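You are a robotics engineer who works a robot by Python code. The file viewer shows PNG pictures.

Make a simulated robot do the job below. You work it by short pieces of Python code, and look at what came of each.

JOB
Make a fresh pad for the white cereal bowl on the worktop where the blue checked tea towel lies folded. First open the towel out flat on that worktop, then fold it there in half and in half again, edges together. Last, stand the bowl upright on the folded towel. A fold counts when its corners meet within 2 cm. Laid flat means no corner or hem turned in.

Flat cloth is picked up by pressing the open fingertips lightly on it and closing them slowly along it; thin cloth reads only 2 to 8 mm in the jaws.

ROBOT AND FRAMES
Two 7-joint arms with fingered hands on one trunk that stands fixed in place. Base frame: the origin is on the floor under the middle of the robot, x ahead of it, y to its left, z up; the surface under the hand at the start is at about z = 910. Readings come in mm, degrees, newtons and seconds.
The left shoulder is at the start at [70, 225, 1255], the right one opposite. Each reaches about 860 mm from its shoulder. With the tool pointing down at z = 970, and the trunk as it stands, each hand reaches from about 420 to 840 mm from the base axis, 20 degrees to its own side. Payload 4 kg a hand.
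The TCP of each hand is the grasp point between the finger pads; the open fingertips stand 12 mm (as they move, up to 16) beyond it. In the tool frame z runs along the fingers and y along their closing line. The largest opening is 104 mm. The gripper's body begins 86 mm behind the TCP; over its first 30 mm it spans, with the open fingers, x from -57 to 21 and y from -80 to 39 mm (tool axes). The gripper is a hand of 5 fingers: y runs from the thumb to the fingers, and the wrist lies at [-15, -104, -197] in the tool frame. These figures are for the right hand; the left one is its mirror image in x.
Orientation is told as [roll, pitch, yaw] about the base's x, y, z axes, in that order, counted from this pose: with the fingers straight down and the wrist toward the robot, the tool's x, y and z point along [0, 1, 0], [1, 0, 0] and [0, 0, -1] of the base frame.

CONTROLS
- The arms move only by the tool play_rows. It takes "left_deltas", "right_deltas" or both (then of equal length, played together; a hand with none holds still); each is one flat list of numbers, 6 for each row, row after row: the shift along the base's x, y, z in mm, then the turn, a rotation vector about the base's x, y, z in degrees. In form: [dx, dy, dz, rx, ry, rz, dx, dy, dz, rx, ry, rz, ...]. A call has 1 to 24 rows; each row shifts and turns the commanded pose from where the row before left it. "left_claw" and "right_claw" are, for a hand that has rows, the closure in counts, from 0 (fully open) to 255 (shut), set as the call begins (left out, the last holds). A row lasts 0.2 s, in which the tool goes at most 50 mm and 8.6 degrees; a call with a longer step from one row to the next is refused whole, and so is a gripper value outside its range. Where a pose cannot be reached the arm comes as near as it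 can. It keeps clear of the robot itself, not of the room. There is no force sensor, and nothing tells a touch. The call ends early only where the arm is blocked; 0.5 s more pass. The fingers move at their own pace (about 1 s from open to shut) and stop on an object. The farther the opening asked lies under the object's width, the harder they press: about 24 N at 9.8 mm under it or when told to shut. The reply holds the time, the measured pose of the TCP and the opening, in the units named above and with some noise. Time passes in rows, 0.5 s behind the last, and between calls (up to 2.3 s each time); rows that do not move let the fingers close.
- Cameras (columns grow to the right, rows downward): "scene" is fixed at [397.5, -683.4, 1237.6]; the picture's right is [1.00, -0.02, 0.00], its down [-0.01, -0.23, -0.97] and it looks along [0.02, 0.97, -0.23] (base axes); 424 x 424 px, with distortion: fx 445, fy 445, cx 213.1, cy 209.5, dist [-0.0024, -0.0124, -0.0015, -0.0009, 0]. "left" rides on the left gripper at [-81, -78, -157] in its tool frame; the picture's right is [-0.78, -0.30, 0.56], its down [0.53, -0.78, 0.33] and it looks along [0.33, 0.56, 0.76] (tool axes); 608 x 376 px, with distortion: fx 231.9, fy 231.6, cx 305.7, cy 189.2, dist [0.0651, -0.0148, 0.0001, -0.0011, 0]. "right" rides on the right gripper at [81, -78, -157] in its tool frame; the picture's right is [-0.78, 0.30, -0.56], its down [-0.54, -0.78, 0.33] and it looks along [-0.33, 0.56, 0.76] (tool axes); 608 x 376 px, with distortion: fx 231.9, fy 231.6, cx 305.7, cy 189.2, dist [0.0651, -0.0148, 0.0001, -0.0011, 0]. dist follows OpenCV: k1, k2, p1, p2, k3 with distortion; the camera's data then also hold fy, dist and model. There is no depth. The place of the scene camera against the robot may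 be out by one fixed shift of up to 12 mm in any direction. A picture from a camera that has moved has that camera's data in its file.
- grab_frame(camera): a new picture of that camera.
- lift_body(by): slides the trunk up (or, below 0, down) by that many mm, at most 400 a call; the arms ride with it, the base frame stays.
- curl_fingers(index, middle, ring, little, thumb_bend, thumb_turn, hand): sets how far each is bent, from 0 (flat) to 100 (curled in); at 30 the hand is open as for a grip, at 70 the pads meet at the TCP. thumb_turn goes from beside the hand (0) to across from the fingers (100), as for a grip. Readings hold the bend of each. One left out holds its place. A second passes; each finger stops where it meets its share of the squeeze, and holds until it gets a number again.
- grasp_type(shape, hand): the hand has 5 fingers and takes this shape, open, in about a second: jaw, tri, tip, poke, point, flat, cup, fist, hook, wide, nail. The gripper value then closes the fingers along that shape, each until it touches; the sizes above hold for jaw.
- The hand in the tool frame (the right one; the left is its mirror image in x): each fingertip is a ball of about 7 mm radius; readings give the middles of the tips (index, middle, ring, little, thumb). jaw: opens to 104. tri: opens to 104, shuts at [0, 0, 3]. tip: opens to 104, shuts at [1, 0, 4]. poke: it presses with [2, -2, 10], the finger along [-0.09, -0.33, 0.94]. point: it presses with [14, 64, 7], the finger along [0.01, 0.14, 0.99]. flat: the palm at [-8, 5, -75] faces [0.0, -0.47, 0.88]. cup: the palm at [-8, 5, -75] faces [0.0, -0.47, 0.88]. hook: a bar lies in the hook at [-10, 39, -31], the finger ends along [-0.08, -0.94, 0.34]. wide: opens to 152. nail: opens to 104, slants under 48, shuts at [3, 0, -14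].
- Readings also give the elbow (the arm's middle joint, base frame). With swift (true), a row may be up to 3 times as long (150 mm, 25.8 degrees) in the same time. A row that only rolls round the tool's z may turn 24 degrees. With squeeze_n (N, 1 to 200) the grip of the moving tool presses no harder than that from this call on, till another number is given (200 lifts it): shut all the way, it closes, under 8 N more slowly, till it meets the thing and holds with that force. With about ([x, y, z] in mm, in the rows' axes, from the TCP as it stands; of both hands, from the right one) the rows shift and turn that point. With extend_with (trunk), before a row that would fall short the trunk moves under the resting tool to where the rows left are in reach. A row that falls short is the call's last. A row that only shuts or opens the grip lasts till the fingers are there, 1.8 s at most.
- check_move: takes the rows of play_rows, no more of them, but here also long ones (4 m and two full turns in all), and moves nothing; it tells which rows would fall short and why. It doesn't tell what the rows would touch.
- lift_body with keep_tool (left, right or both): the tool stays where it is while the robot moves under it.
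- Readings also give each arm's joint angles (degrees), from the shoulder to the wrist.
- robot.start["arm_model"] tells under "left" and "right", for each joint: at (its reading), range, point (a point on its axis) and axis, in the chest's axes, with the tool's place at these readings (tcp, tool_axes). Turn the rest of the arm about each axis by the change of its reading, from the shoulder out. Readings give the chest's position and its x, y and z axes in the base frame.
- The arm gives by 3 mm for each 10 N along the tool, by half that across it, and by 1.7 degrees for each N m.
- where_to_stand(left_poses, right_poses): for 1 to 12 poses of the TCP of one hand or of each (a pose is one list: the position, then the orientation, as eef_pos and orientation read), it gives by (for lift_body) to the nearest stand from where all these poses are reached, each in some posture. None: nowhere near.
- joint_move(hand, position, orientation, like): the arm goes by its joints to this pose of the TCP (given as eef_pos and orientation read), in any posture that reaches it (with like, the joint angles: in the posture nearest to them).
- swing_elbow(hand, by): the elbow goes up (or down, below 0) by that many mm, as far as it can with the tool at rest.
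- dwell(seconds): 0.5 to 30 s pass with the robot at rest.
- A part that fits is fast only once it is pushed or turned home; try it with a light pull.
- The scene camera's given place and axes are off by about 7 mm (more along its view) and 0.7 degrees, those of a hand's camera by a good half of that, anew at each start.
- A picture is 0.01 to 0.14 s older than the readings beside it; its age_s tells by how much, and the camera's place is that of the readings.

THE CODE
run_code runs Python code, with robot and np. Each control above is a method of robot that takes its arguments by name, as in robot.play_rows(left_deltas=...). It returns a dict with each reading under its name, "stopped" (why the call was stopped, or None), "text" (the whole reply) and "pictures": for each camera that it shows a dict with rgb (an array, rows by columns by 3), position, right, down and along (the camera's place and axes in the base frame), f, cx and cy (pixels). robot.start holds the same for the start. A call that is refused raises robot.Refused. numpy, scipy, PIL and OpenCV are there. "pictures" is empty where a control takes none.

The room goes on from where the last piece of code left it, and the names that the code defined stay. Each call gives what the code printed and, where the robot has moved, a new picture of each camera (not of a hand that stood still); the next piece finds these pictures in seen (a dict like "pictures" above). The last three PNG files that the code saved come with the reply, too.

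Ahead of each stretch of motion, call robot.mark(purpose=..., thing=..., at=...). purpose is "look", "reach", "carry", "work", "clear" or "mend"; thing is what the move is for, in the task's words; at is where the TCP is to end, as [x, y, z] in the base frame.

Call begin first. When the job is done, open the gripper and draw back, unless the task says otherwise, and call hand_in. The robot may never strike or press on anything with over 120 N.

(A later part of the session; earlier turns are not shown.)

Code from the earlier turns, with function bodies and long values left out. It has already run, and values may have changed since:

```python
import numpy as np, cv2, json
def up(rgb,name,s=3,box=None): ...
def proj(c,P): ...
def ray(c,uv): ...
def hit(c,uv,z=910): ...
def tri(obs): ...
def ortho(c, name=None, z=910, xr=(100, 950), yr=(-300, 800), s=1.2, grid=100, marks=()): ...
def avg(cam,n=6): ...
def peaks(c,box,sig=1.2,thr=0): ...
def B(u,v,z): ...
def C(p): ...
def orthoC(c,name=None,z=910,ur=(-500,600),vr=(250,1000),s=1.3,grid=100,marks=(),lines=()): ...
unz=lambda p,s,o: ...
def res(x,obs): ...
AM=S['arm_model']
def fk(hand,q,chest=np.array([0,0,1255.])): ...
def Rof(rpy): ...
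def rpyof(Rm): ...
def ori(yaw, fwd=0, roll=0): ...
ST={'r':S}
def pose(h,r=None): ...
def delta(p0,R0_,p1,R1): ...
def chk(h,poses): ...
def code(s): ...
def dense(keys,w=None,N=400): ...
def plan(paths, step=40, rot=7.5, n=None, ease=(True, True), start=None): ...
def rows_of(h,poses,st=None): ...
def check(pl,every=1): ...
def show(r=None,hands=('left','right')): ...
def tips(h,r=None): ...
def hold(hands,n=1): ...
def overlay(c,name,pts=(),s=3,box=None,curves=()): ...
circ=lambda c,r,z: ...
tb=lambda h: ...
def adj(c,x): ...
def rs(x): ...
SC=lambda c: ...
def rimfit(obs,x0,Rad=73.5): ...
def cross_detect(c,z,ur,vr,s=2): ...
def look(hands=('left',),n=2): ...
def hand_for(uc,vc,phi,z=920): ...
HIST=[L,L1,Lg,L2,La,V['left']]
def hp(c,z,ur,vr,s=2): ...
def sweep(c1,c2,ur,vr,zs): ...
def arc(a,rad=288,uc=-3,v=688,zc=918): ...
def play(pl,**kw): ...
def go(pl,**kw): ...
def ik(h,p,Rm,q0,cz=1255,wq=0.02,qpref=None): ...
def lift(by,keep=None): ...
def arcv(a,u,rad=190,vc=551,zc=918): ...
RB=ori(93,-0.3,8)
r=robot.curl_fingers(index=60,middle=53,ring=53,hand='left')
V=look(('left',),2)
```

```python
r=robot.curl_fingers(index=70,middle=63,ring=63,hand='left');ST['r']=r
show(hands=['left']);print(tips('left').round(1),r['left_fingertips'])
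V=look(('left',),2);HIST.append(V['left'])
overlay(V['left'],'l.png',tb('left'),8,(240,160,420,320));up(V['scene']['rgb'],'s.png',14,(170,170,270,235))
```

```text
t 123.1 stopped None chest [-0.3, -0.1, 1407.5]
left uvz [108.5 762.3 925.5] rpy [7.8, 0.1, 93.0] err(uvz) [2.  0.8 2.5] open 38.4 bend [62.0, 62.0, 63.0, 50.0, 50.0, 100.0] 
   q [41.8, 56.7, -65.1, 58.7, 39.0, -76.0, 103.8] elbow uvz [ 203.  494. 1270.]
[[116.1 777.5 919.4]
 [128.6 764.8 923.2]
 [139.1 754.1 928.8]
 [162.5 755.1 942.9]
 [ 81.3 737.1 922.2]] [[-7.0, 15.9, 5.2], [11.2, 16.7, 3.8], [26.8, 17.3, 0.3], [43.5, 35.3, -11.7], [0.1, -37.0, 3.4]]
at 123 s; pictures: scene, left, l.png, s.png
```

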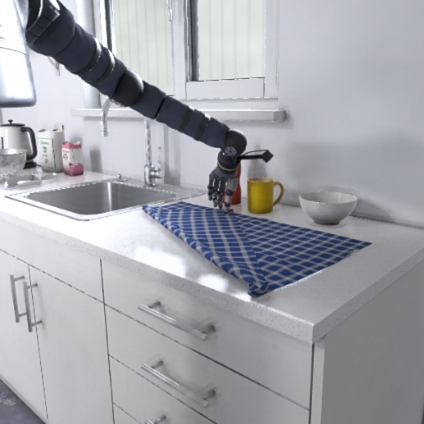

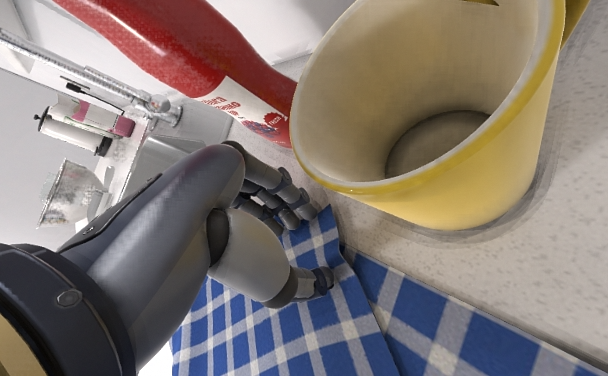

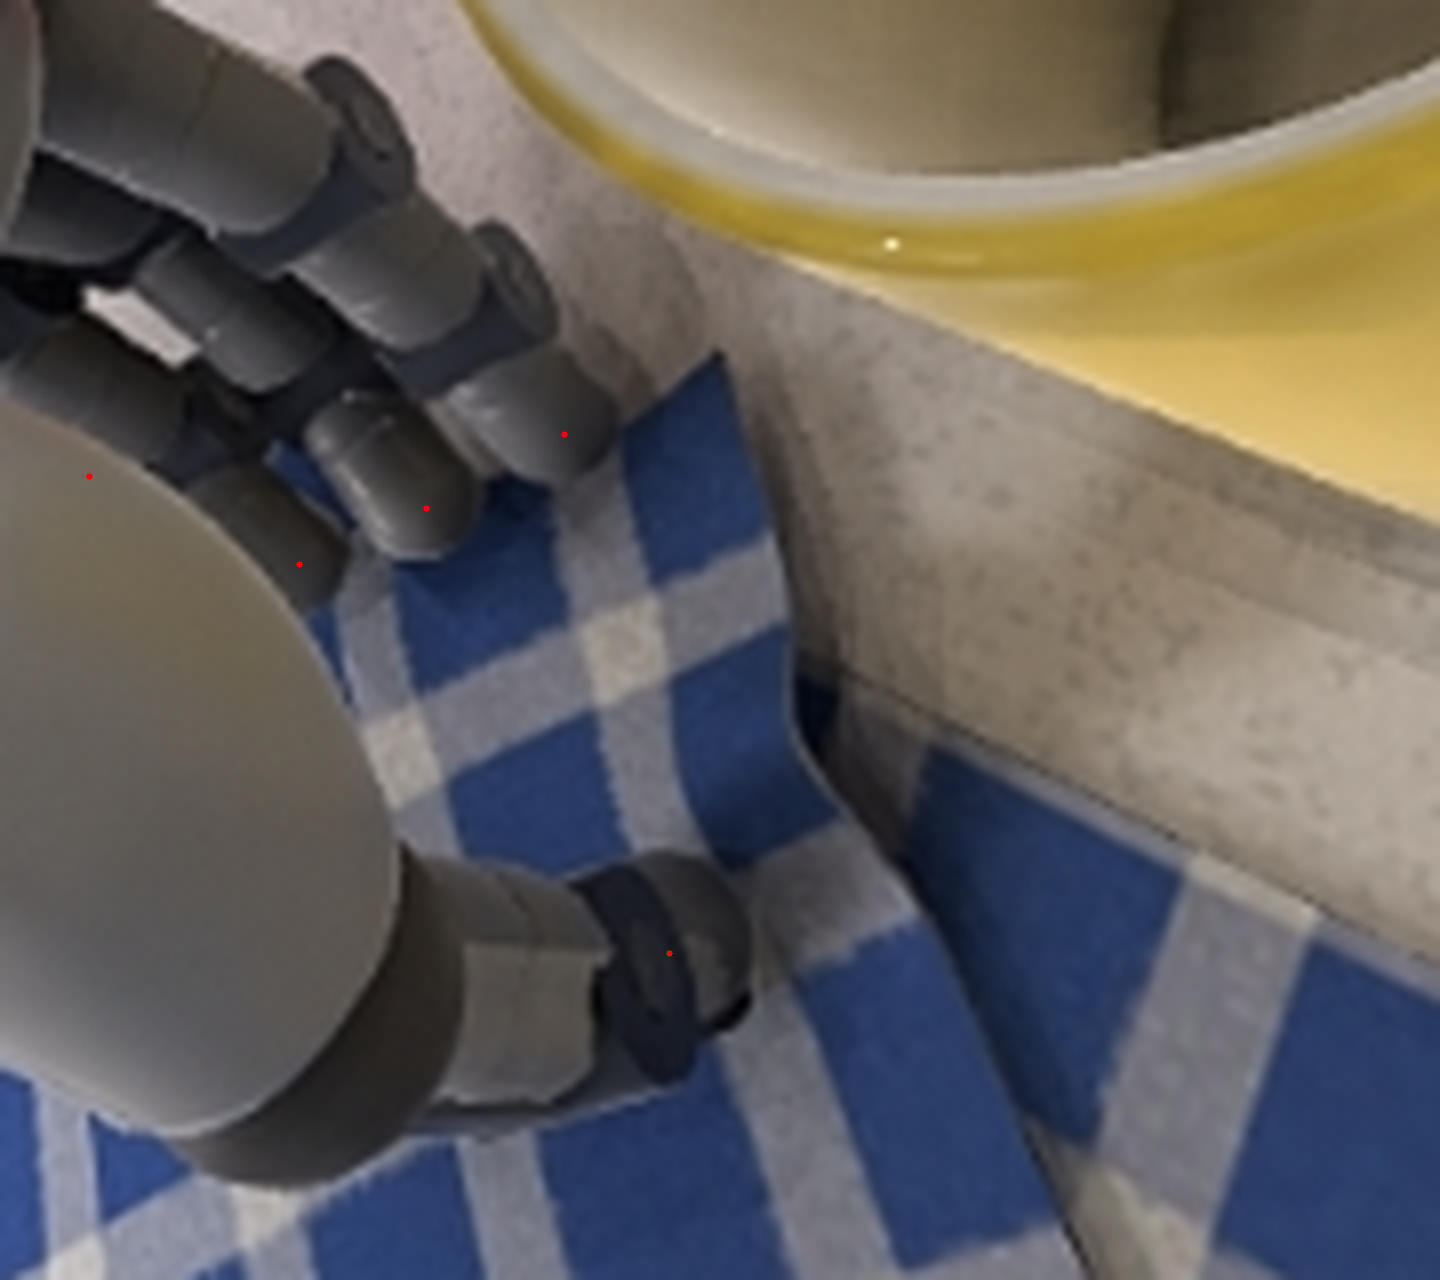

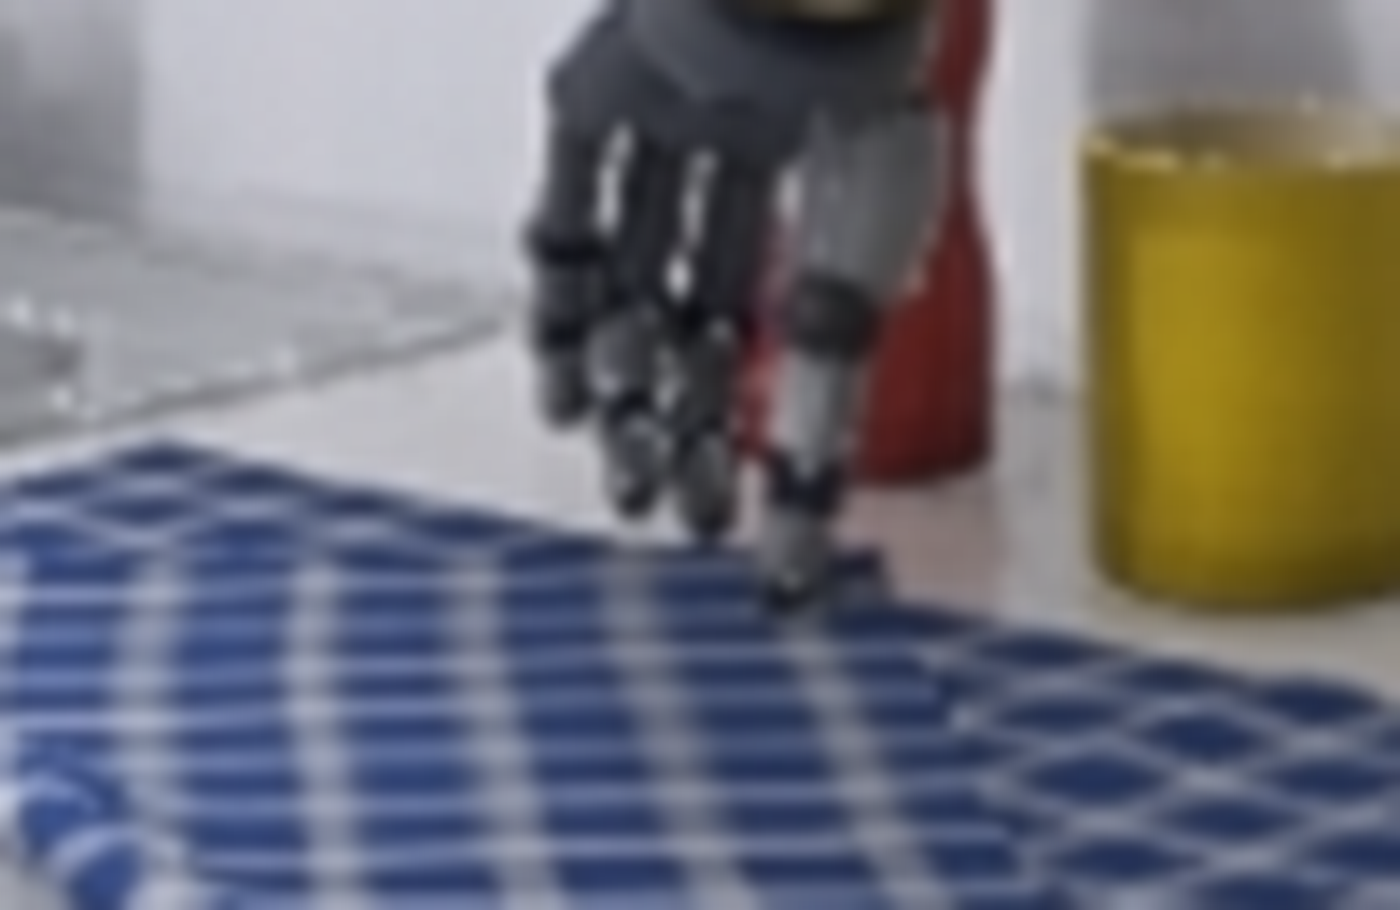

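```python
import inspect
show()
print(ST['r'].keys())
print(ST['r']['text'])
```

```text
t 123.1 stopped None chest [-0.3, -0.1, 1407.5]
left uvz [108.5 762.3 925.5] rpy [7.8, 0.1, 93.0] err(uvz) [2.  0.8 2.5] open 38.4 bend [62.0, 62.0, 63.0, 50.0, 50.0, 100.0] 
   q [41.8, 56.7, -65.1, 58.7, 39.0, -76.0, 103.8] elbow uvz [ 203.  494. 1270.]
right uvz [-489.8  289.1 1367.4] rpy [0.0, -0.1, 35.0] err(uvz) [ 0.2 -0.9 -0.1] open 103.1 bend [30.0, 30.0, 30.0, 30.0, 30.0, 97.0] 
   q [104.1, 47.1, -80.5, 102.0, -90.1, 72.9, -157.1] elbow uvz [-532. -107. 1469.]
dict_keys(['stopped', 'text', 't', 'left_eef_pos', 'left_orientation', 'left_opening', 'left_shape', 'left_bend', 'left_fingertips', 'left_joint angles', 'left_elbow', 'right_eef_pos', 'right_orientation', 'right_opening', 'right_shape', 'right_bend', 'right_fingertips', 'right_joint angles', 'right_elbow', 'trunk travel left (down, up)', 'chest position', 'chest axes', 'pictures'])
t: 123.1
left_eef_pos: [462.3, 615.7, 925.5]
left_orientation: [7.8, 0.1, 93.0]
left_opening: 38.4
left_shape: fingers
left_bend: [62.0, 62.0, 63.0, 50.0, 50.0, 100.0]
left_fingertips: [[-7.0, 15.9, 5.2], [11.2, 16.7, 3.8], [26.8, 17.3, 0.3], [43.5, 35.3, -11.7], [0.1, -37.0, 3.4]]
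left_joint angles: [41.8, 56.7, -65.1, 58.7, 39.0, -76.0, 103.8]
left_elbow: [206.1, 492.7, 1269.5]
right_eef_pos: [550.8, -141.9, 1367.4]
right_orientation: [0.0, -0.1, 35.0]
right_opening: 103.1
right_shape: jaw
right_bend: [30.0, 30.0, 30.0, 30.0, 30.0, 97.0]
right_fingertips: [[6.0, 57.9, 2.8], [-10.6, 58.2, 4.2], [-28.1, 59.4, -0.3], [-43.2, 57.3, -18.2], [-0.3, -59.4, 1.9]]
right_joint angles: [104.1, 47.1, -80.5, 102.0, -90.1, 72.9, -157.1]
right_elbow: [300.0, -451.9, 1469.1]
trunk travel left (down, up): [-902.0, 38.0]
chest position: [-0.3, -0.1, 1407.5]
chest axes: [[1.0, 0.0001, 0.0003], [-0.0001, 1.0, 0.0002], [-0.0003, -0.0002, 1.0]]
at 123 s; pictures: none, as the robot has not moved
```

```python
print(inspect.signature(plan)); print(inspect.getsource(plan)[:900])
o=look(('left','right'))
up(o['left']['rgb'],'a.png',2)
up(o['scene']['rgb'],'b.png',2.5)
orthoC(o['right'],'c.png',z=912,ur=(-500,500),vr=(250,950),s=1.1)
print(np.round(tips('left'),1))
```

```text
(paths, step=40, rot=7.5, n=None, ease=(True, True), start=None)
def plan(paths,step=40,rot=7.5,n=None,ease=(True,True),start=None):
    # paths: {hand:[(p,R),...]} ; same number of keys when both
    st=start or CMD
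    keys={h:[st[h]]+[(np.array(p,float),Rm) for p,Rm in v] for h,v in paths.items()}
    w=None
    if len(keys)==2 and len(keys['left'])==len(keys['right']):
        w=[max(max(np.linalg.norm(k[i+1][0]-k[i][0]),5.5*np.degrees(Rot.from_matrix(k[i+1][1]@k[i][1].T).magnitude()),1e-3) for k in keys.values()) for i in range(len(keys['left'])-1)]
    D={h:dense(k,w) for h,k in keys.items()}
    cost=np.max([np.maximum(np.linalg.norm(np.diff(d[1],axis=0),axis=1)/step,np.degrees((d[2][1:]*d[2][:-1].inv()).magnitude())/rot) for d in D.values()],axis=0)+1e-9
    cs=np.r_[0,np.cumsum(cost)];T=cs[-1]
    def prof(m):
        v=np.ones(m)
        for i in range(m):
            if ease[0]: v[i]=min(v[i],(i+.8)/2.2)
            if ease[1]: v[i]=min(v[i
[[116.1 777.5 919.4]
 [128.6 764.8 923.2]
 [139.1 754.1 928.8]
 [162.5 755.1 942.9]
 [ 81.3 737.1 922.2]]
at 123 s; pictures: a.png, b.png, c.png
```

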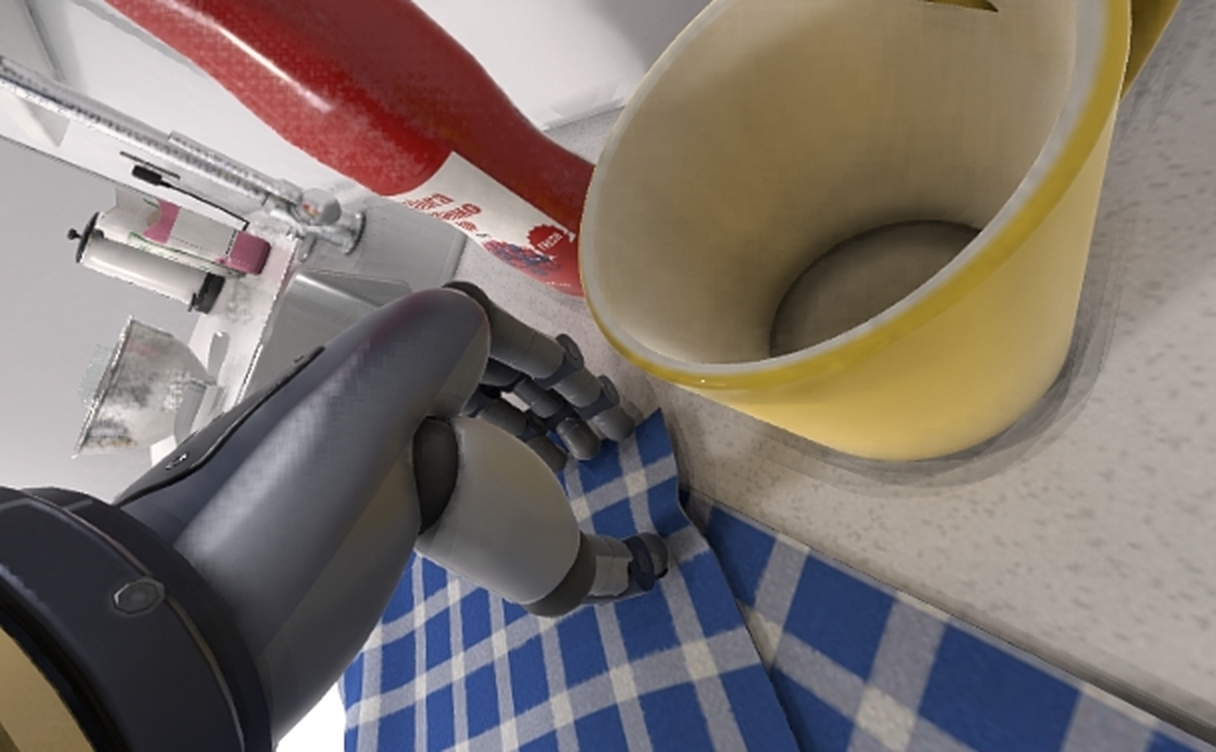

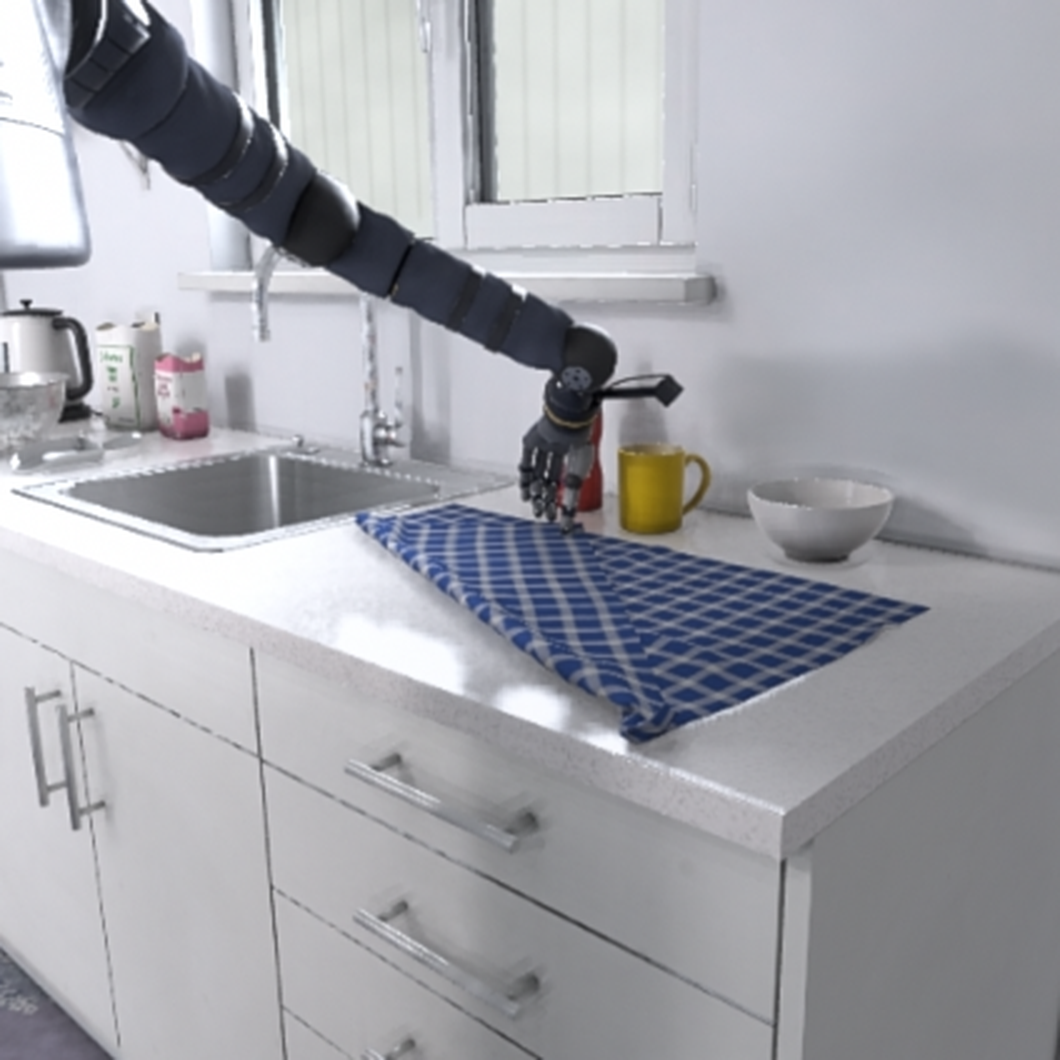

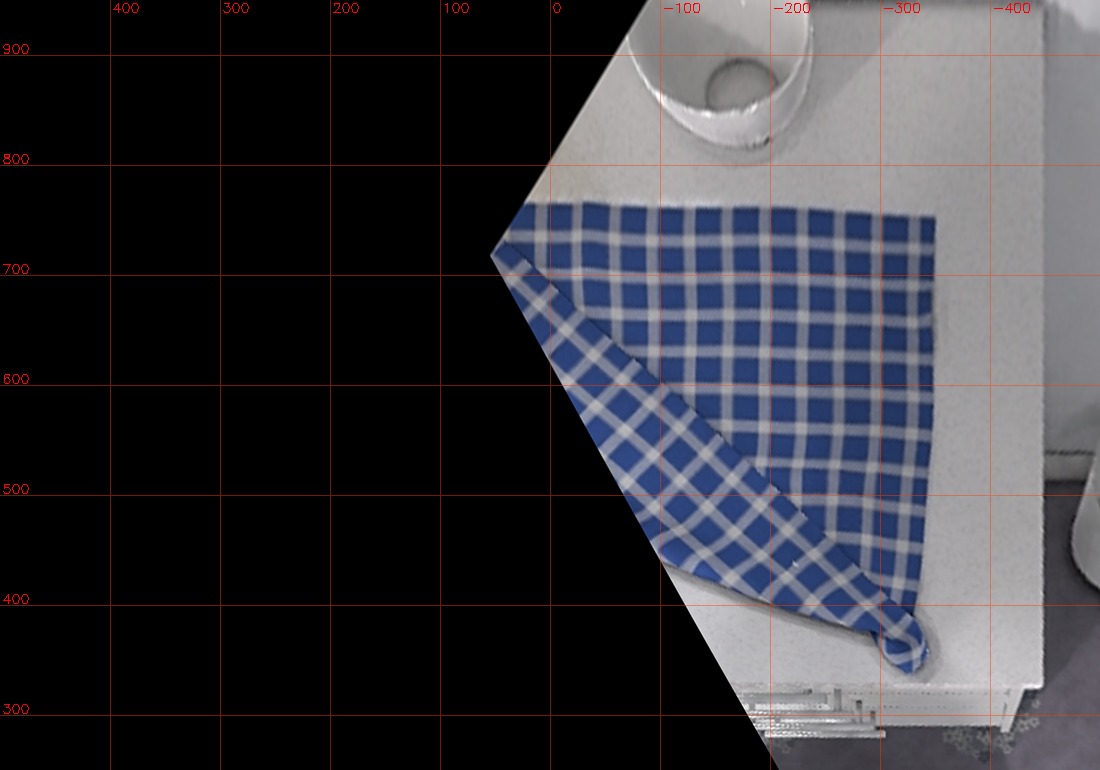

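```python
r=robot.curl_fingers(index=68,middle=64,ring=63,thumb_bend=57,hand='left');ST['r']=r
show(hands=('left',));print(np.round(tips('left'),1))
o=look(('left',));up(o['left']['rgb'],'a.png',5,box=(230,140,410,320))
```

```text
t 124.0 stopped None chest [0.0, -0.3, 1407.5]
left uvz [105.6 762.5 923.3] rpy [7.7, 0.4, 92.9] err(uvz) [-0.9  1.   0.3] open 20.5 bend [70.0, 64.0, 63.0, 50.0, 56.0, 100.0] 
   q [41.7, 56.6, -65.0, 58.7, 39.3, -75.9, 103.6] elbow uvz [ 198.  494. 1268.]
[[107.4 772.1 919.2]
 [124.1 763.7 920. ]
 [136.3 754.4 926.5]
 [159.7 755.4 940.5]
 [ 86.2 742.4 920.2]]
at 124 s; pictures: scene, left, a.png
```

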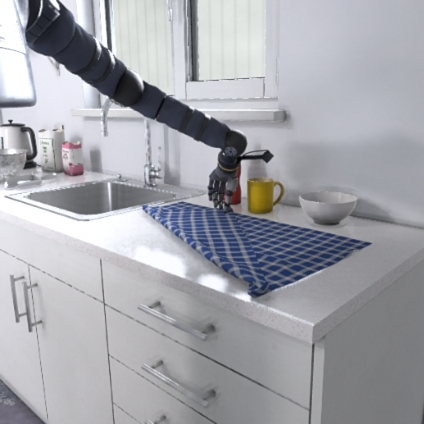

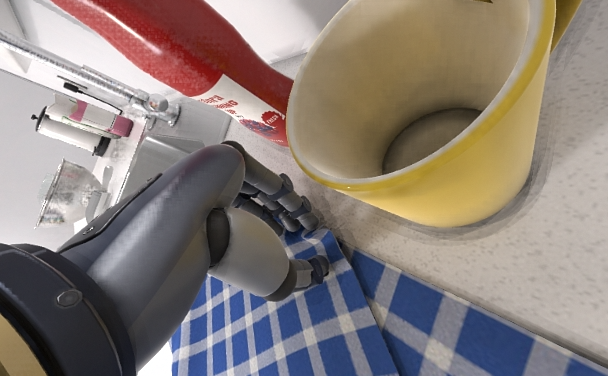

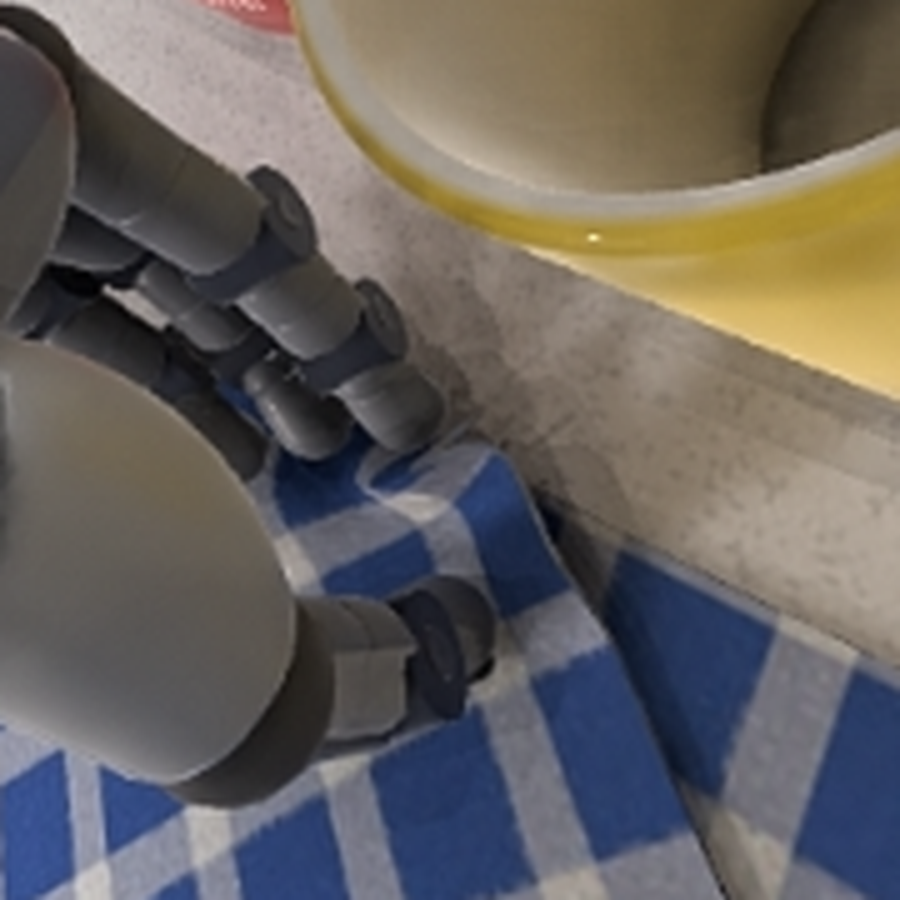

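```python
RB=ori(93,-3,8)
r=play({'left':[(B(106.5,761.5,924.2),RB)]})
print(np.round(tips('left'),1))
r=robot.curl_fingers(thumb_bend=64,middle=66,hand='left');ST['r']=r
show(hands=('left',));print(np.round(tips('left'),1))
o=look(('left',));up(o['left']['rgb'],'a.png',5,box=(230,140,410,320))
```

```text
[[108.2 772.1 919. ]
 [124.9 763.6 919.6]
 [137.1 754.4 926. ]
 [160.9 755.7 939.4]
 [ 86.8 744.7 922.2]]
t 125.5 stopped None chest [0.3, 0.1, 1407.5]
left uvz [106.4 762.5 923.6] rpy [8.0, 2.7, 93.3] err(uvz) [-0.1  1.  -0.6] open 8.4 bend [70.0, 66.0, 63.0, 50.0, 64.0, 100.0] 
   q [41.8, 56.8, -64.1, 57.6, 41.5, -75.3, 101.3] elbow uvz [ 199.  495. 1269.]
[[107.3 770.4 917.7]
 [124.  762.4 920.9]
 [137.1 754.2 926.2]
 [160.9 755.5 939.6]
 [ 93.7 751.4 921.4]]
at 126 s; pictures: scene, left, a.png
```

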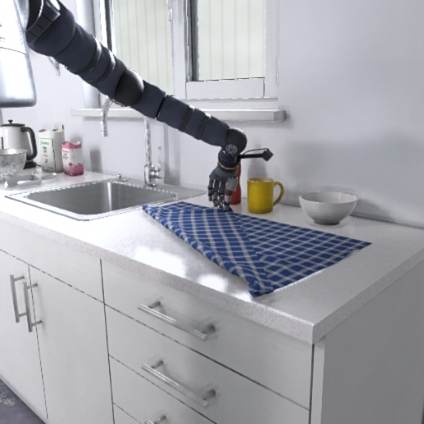

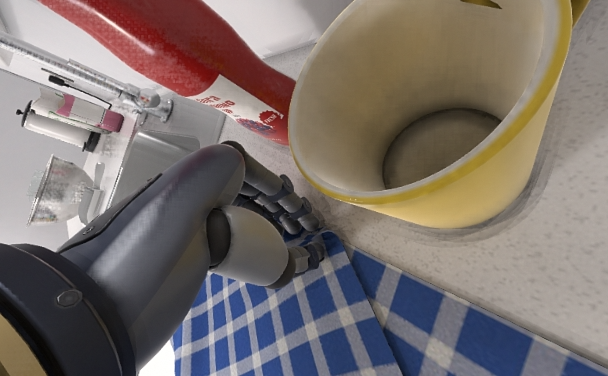

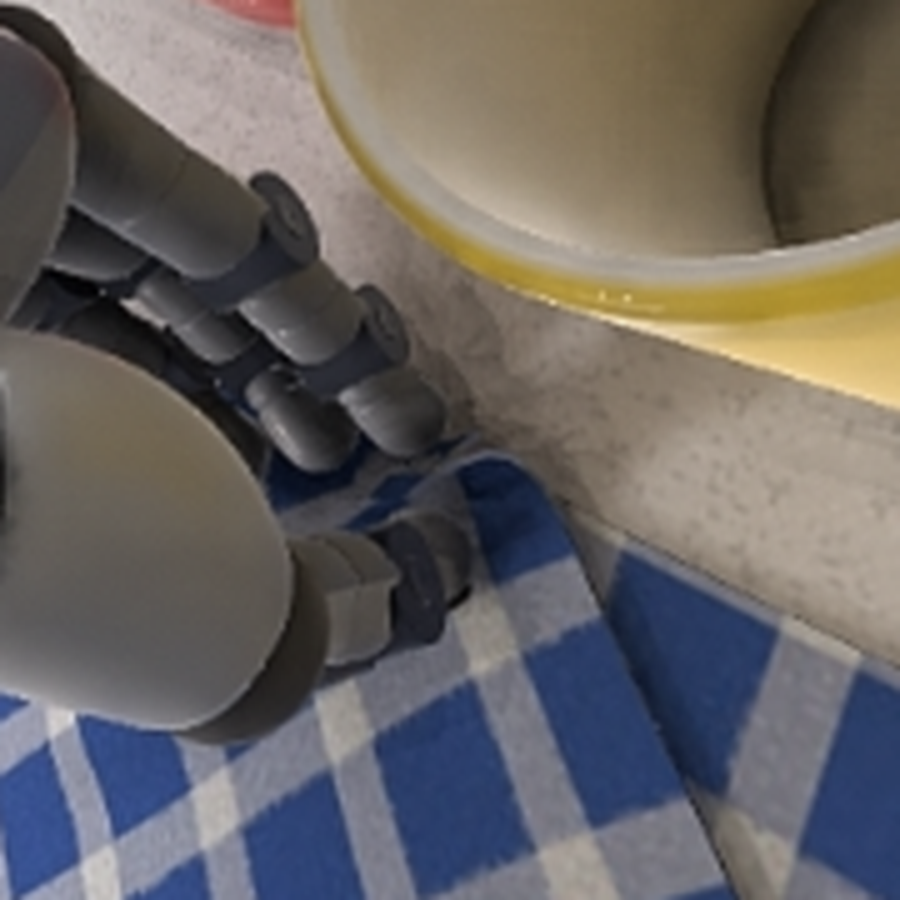

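```python
r=play(hold(['left'],1),left_claw=255)
show(hands=('left',));print(np.round(tips('left'),1))
o=look(('left',));up(o['left']['rgb'],'a.png',5,box=(230,140,410,320))
```

```text
t 126.4 stopped None chest [0.3, 0.2, 1407.5]
left uvz [106.8 762.8 923.9] rpy [8.0, 2.7, 93.3] err(uvz) [ 0.3  1.3 -0.3] open 0.2 bend [70.0, 70.0, 71.0, 59.0, 70.0, 100.0] 
   q [41.8, 56.8, -64.1, 57.7, 41.5, -75.3, 101.3] elbow uvz [ 199.  495. 1269.]
[[103.9 768.4 918.7]
 [116.7 756.  921. ]
 [128.8 745.8 927.2]
 [152.1 749.4 940.4]
 [ 99.  754.4 920.2]]
at 127 s; pictures: scene, left, a.png
```

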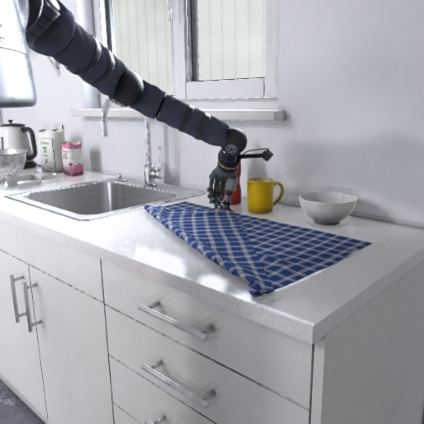

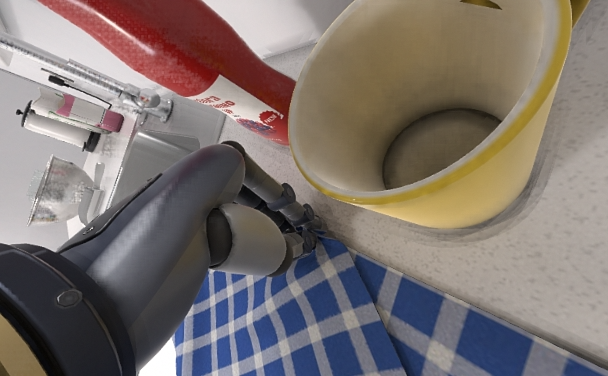

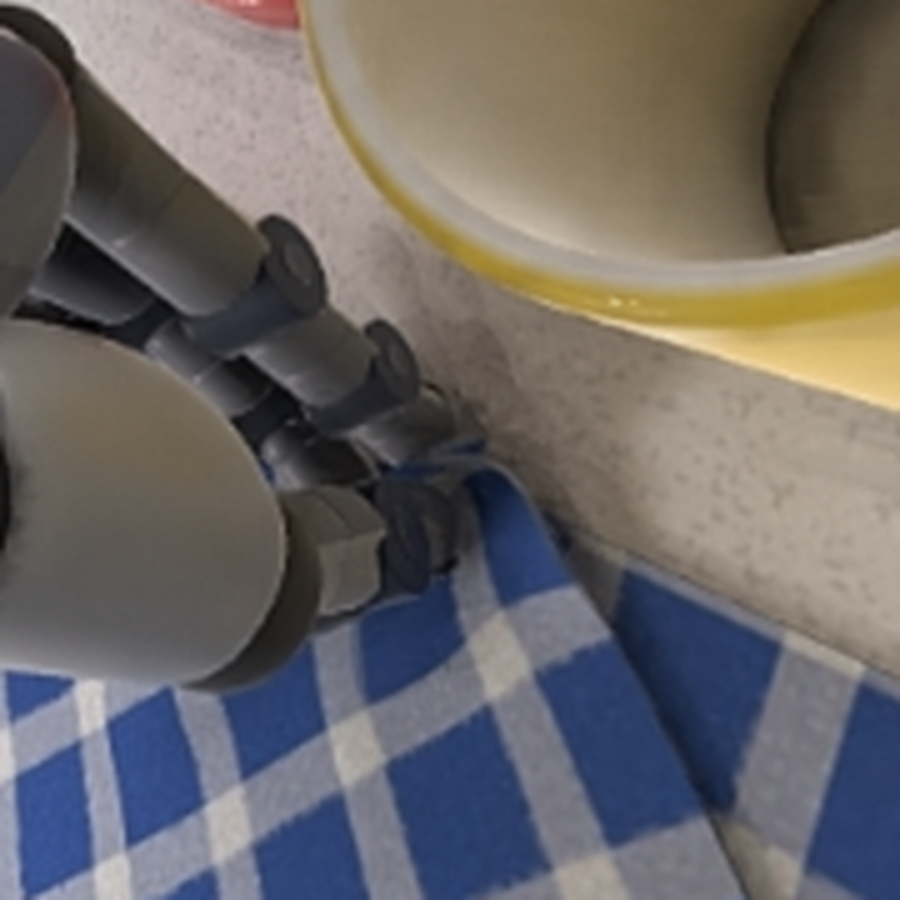

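```python
keys=[(B(110,752,955),ori(90,0,5)),(B(128,708,1010),ori(76,0,0)),(B(165,620,1065),ori(52,0,0)),(B(220,495,1065),ori(25,4,0)),(B(272,385,995),ori(5,8,0)),(B(295,338,945),ori(0,10,0))]
pl=plan({'left':keys})
print(len(pl['left']),check(pl))
q=np.array(ST['r']['left_joint angles'])
for p,Rm in keys:
    q,e,m=ik('left',p,Rm,q,cz=1408);print(np.round(C(p)),np.round(q),round(e,1),round(m,1))
robot.mark(purpose='work',thing='tea towel (open the last flap out flat)',at=[float(x) for x in keys[-1][0]])
r=go(plan({'left':keys[:2]},step=30))
show(hands=('left',))
o=look(('left',));up(o['left']['rgb'],'a.png',2);up(o['scene']['rgb'],'b.png',4,box=(120,130,390,320))
```

```text
17 every row is in reach
left fingertips at the last pose, as now bent (base frame): [[35.0, 441.0, 941.0], [28.0, 458.0, 943.0], [30.0, 475.0, 944.0], [30.0, 490.0, 957.0], [25.0, 450.0, 941.0]]
[110. 752. 955.] [ 40.  64. -64.  72.  39. -77. 107.] 0.0 38.1
[ 128.  708. 1010.] [ 35.  83. -67.  98.  38. -68. 111.] 0.0 46.0
[ 165.  620. 1065.] [ 33. 107. -76. 122.  28. -48. 110.] 0.0 21.6
[ 220.  495. 1065.] [  61.  131. -120.  134.  -15.  -23.  106.] 0.0 10.3
[272. 385. 995.] [  69.  137. -147.  121. -116.  -20.  172.] 9.9 0.0
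[295. 338. 945.] [  22.   84. -147.  107.  -83.  -84.  160.] 0.0 0.0
t 128.8 stopped None chest [0.4, 0.1, 1407.5]
left uvz [ 130.5  707.7 1009.6] rpy [-0.2, -0.1, 76.1] err(uvz) [ 2.5 -0.3 -0.4] open 0.2 bend [69.0, 73.0, 72.0, 72.0, 72.0, 100.0] 
   q [32.0, 83.3, -63.6, 98.2, 38.0, -67.9, 111.1] elbow uvz [ 316.  464. 1366.]
at 129 s; pictures: scene, left, a.png, b.png
```

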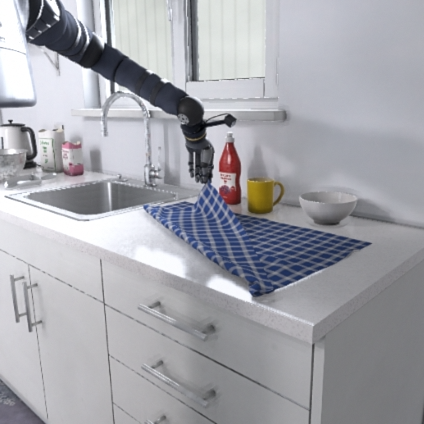

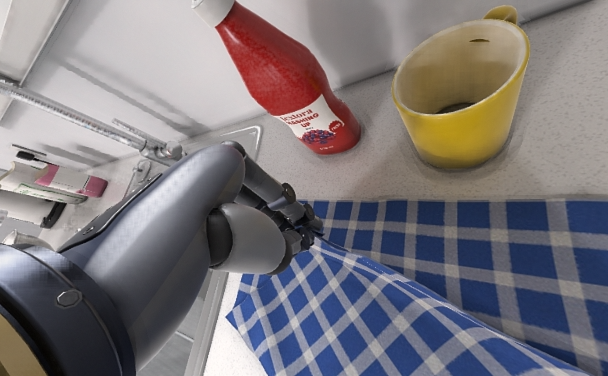

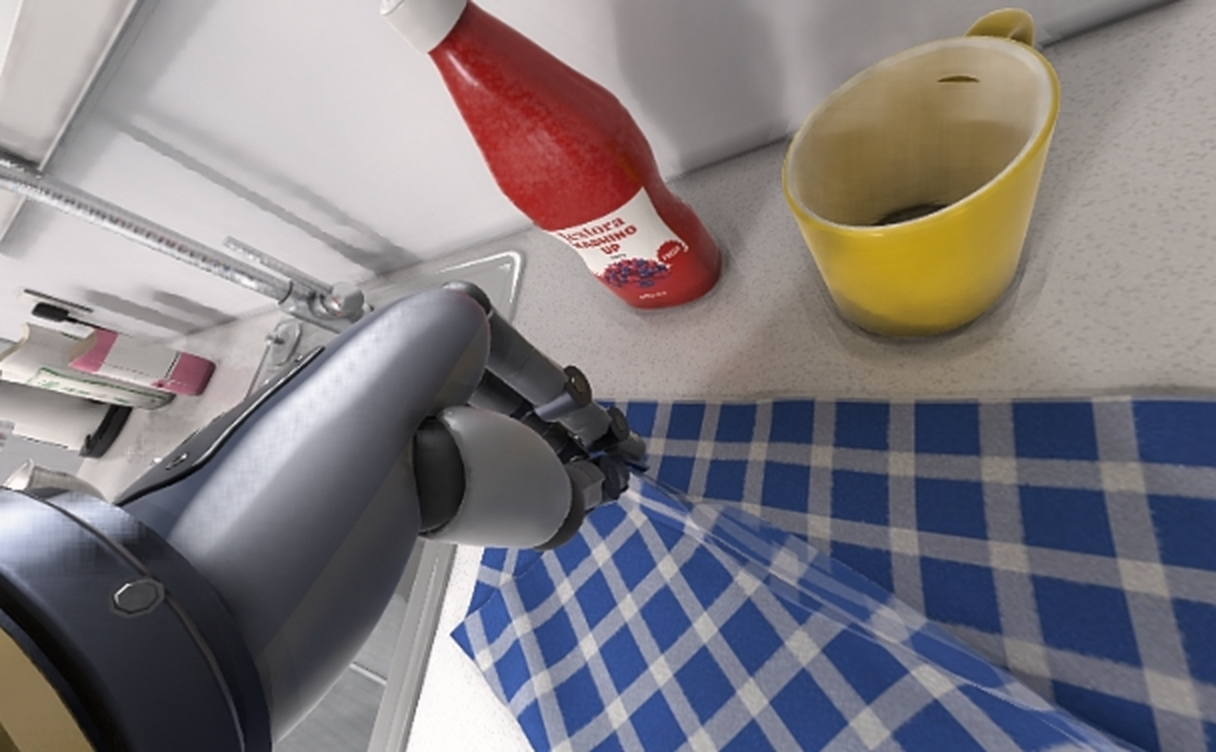

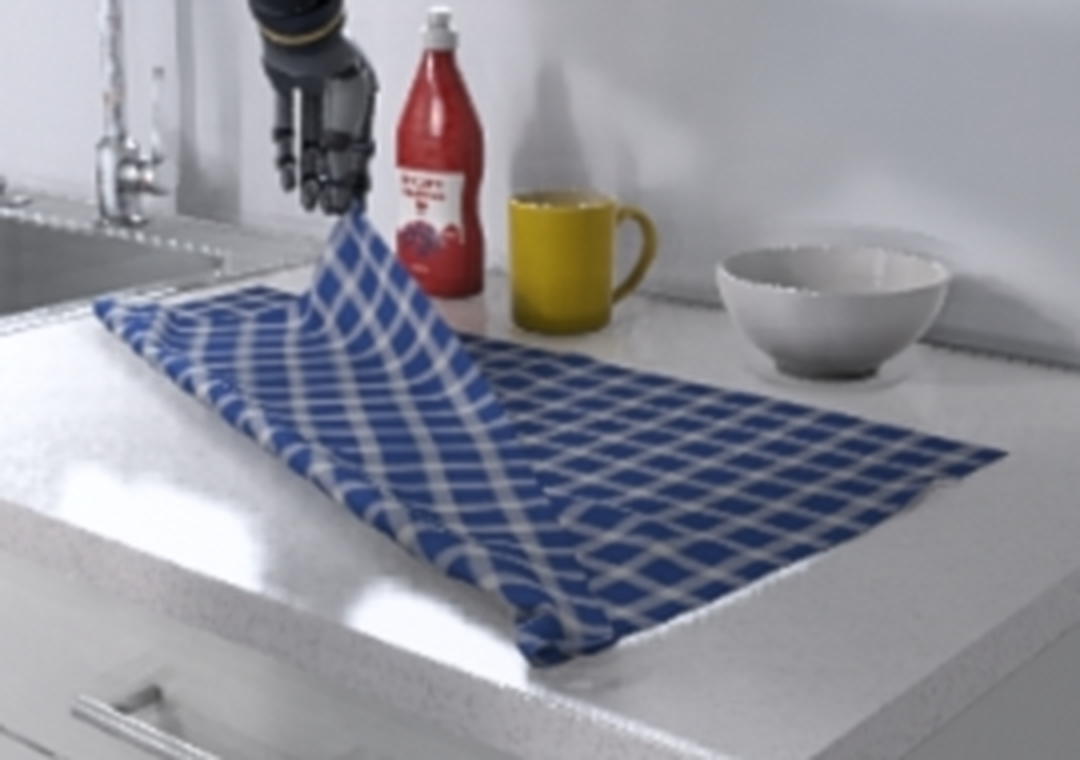

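```python
print(AM['left']['range']);print(AM['right']['range'])
def follow(h,pl,q,cz):
    out=[]
    for p,Rm in pl:
        q,e,m=ik(h,p,Rm,q,cz=cz);out.append((q,e,m))
    return out
q0=np.array(ST['r']['left_joint angles'])
for yaw,fw,ro in [(0,10,0),(0,0,0),(0,-15,0),(20,0,0),(20,-15,0),(45,-15,0),(0,0,20),(0,0,-20),(20,0,20),(20,0,-20),(45,0,25),(45,0,-25),(76,0,0),(76,0,25),(76,0,-25),(76,25,0),(76,-25,0),(-20,0,0),(-20,-15,-15),(0,-15,-20)]:
    ks=[]
    for f,P in [(.3,(170,615,1055)),(.6,(222,495,1050)),(.9,(272,385,990)),(1,(297,335,945))]:
        ks.append((B(*P),ori(76+(yaw-76)*f,fw*f,ro*f)))
    pl=plan({'left':ks});F=follow('left',pl['left'],q0,1408)
    Q=np.array([f[0] for f in F])
    print((yaw,fw,ro),'err',round(max(f[1] for f in F),1),'margin',round(min(f[2] for f in F),1),'maxstep',np.abs(np.diff(Q,axis=0)).max().round(),'q',np.round(Q[-1]),check(pl)[:40].replace('\n',' '))
```

```text
[[-66.0, 170.0], [-23.0, 147.0], [-147.0, 147.0], [2.0, 144.0], [-164.0, 164.0], [-115.0, 115.0], [-172.0, 172.0]]
[[-66.0, 170.0], [-23.0, 147.0], [-147.0, 147.0], [2.0, 144.0], [-164.0, 164.0], [-115.0, 115.0], [-172.0, 172.0]]
(0, 10, 0) err 0.0 margin 0.0 maxstep 20.0 q [  21.   83. -147.  107.  -82.  -85.  160.] every row is in reach left fingertips at
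(0, 0, 0) err 0.0 margin 0.0 maxstep 28.0 q [  31.   94. -147.  113.  -83.  -64.  156.] every row is in reach left fingertips at
(0, -15, 0) err 0.1 margin 0.0 maxstep 37.0 q [  51.  111. -147.  120.  -70.  -26.  138.] every row is in reach left fingertips at
(20, 0, 0) err 0.0 margin 0.0 maxstep 15.0 q [  28.   90. -147.  118.  -66.  -74.  162.] every row is in reach left fingertips at
(20, -15, 0) err 0.0 margin 0.0 maxstep 22.0 q [  47.  108. -147.  123.  -56.  -37.  146.] every row is in reach left fingertips at
(45, -15, 0) err 0.0 margin 0.0 maxstep 11.0 q [  45.  104. -147.  126.  -41.  -47.  158.] every row is in reach left fingertips at
(0, 0, 20) err 0.0 margin 5.0 maxstep 16.0 q [  11.   85. -131.  120.  -62.  -84.  129.] every row is in reach left fingertips at
(0, 0, -20) err 6.9 margin 0.0 maxstep 15.0 q [  91.  147. -147.  101.  -36.   38.   89.] every row is in reach left fingertips at
(20, 0, 20) err 0.0 margin 2.9 maxstep 13.0 q [   5.   83. -121.  126.  -46.  -89.  136.] every row is in reach left fingertips at
(20, 0, -20) err 31.7 margin 0.0 maxstep 39.0 q [  85.  147. -147.  107.  -25.   24.   96.] every row is in reach left fingertips at
(45, 0, 25) err 0.0 margin 1.1 maxstep 9.0 q [   1.   81. -106.  131.  -20.  -96.  141.] every row is in reach left fingertips at
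(45, 0, -25) err 60.2 margin 0.0 maxstep 81.0 q [  80.  147. -147.  113.   -4.   10.   99.] every row is in reach left fingertips at
(76, 0, 0) err 29.4 margin 0.0 maxstep 27.0 q [  46.   95. -147.  133.  -16.  -75.  172.] left hand would fall short: row 13, 14 (
(76, 0, 25) err 0.0 margin 3.5 maxstep 7.0 q [  6.  83. -96. 132.  11. -92. 155.] every row is in reach left fingertips at
(76, 0, -25) err 89.5 margin 0.0 maxstep 22.0 q [  57.  122. -147.  131.  -33.  -42.  172.] left hand would fall short: row 11, 12, 
(76, 25, 0) err 0.0 margin 0.0 maxstep 20.0 q [ -35.   65.  -69.  122.  -30. -115.  170.] every row is in reach left fingertips at
(76, -25, 0) err 0.0 margin 5.0 maxstep 12.0 q [  50.  110. -142.  126.  -11.  -34.  160.] every row is in reach left fingertips at
(-20, 0, 0) err 9.3 margin 0.0 maxstep 17.0 q [  86.  147. -147.  109.  -41.   27.   68.] every row is in reach left fingertips at
(-20, -15, -15) err 0.0 margin 2.8 maxstep 9.0 q [  64.  117. -144.  109.  -12.   19.   66.] every row is in reach left fingertips at
(0, -15, -20) err 0.1 margin 0.0 maxstep 24.0 q [  57.  111. -147.  106.   34.   25.   42.] every row is in reach left fingertips at
at 134 s; pictures: scene
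```

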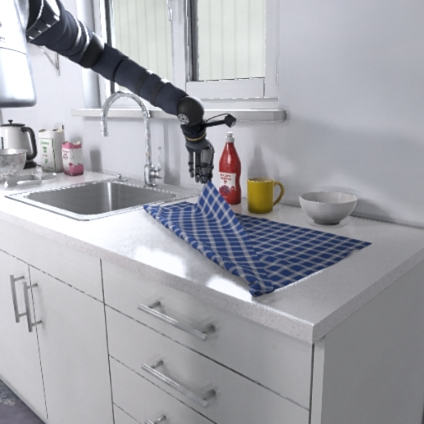

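```python
yaw,fw,ro=5,0,17
ks=[]
for f,P in [(.3,(170,615,1060)),(.6,(222,495,1060)),(.9,(270,390,1005)),(1,(288,350,965))]:
    ks.append((B(*P),ori(76+(yaw-76)*f,fw*f,ro*f)))
robot.mark(purpose='work',thing='tea towel (open the last flap out flat)',at=[float(x) for x in ks[-1][0]])
r=go(plan({'left':ks},step=32))
show(hands=('left',))
o=look(('left','right'));up(o['left']['rgb'],'a.png',2);up(o['scene']['rgb'],'b.png',3.2,box=(50,130,390,330))
orthoC(o['left'],'c.png',z=912,ur=(-500,500),vr=(250,950),s=1.1)
```

```text
t 137.5 stopped None chest [0.4, 0.1, 1407.3]
left uvz [290.6 351.9 964.7] rpy [16.8, 0.0, 5.2] err(uvz) [ 2.6  1.9 -0.3] open 0.2 bend [69.0, 72.0, 72.0, 72.0, 72.0, 100.0] 
   q [10.8, 92.3, -126.8, 125.1, -62.0, -77.4, 133.2] elbow uvz [ 353.  434. 1401.]
at 138 s; pictures: scene, left, a.png, b.png, c.png
```

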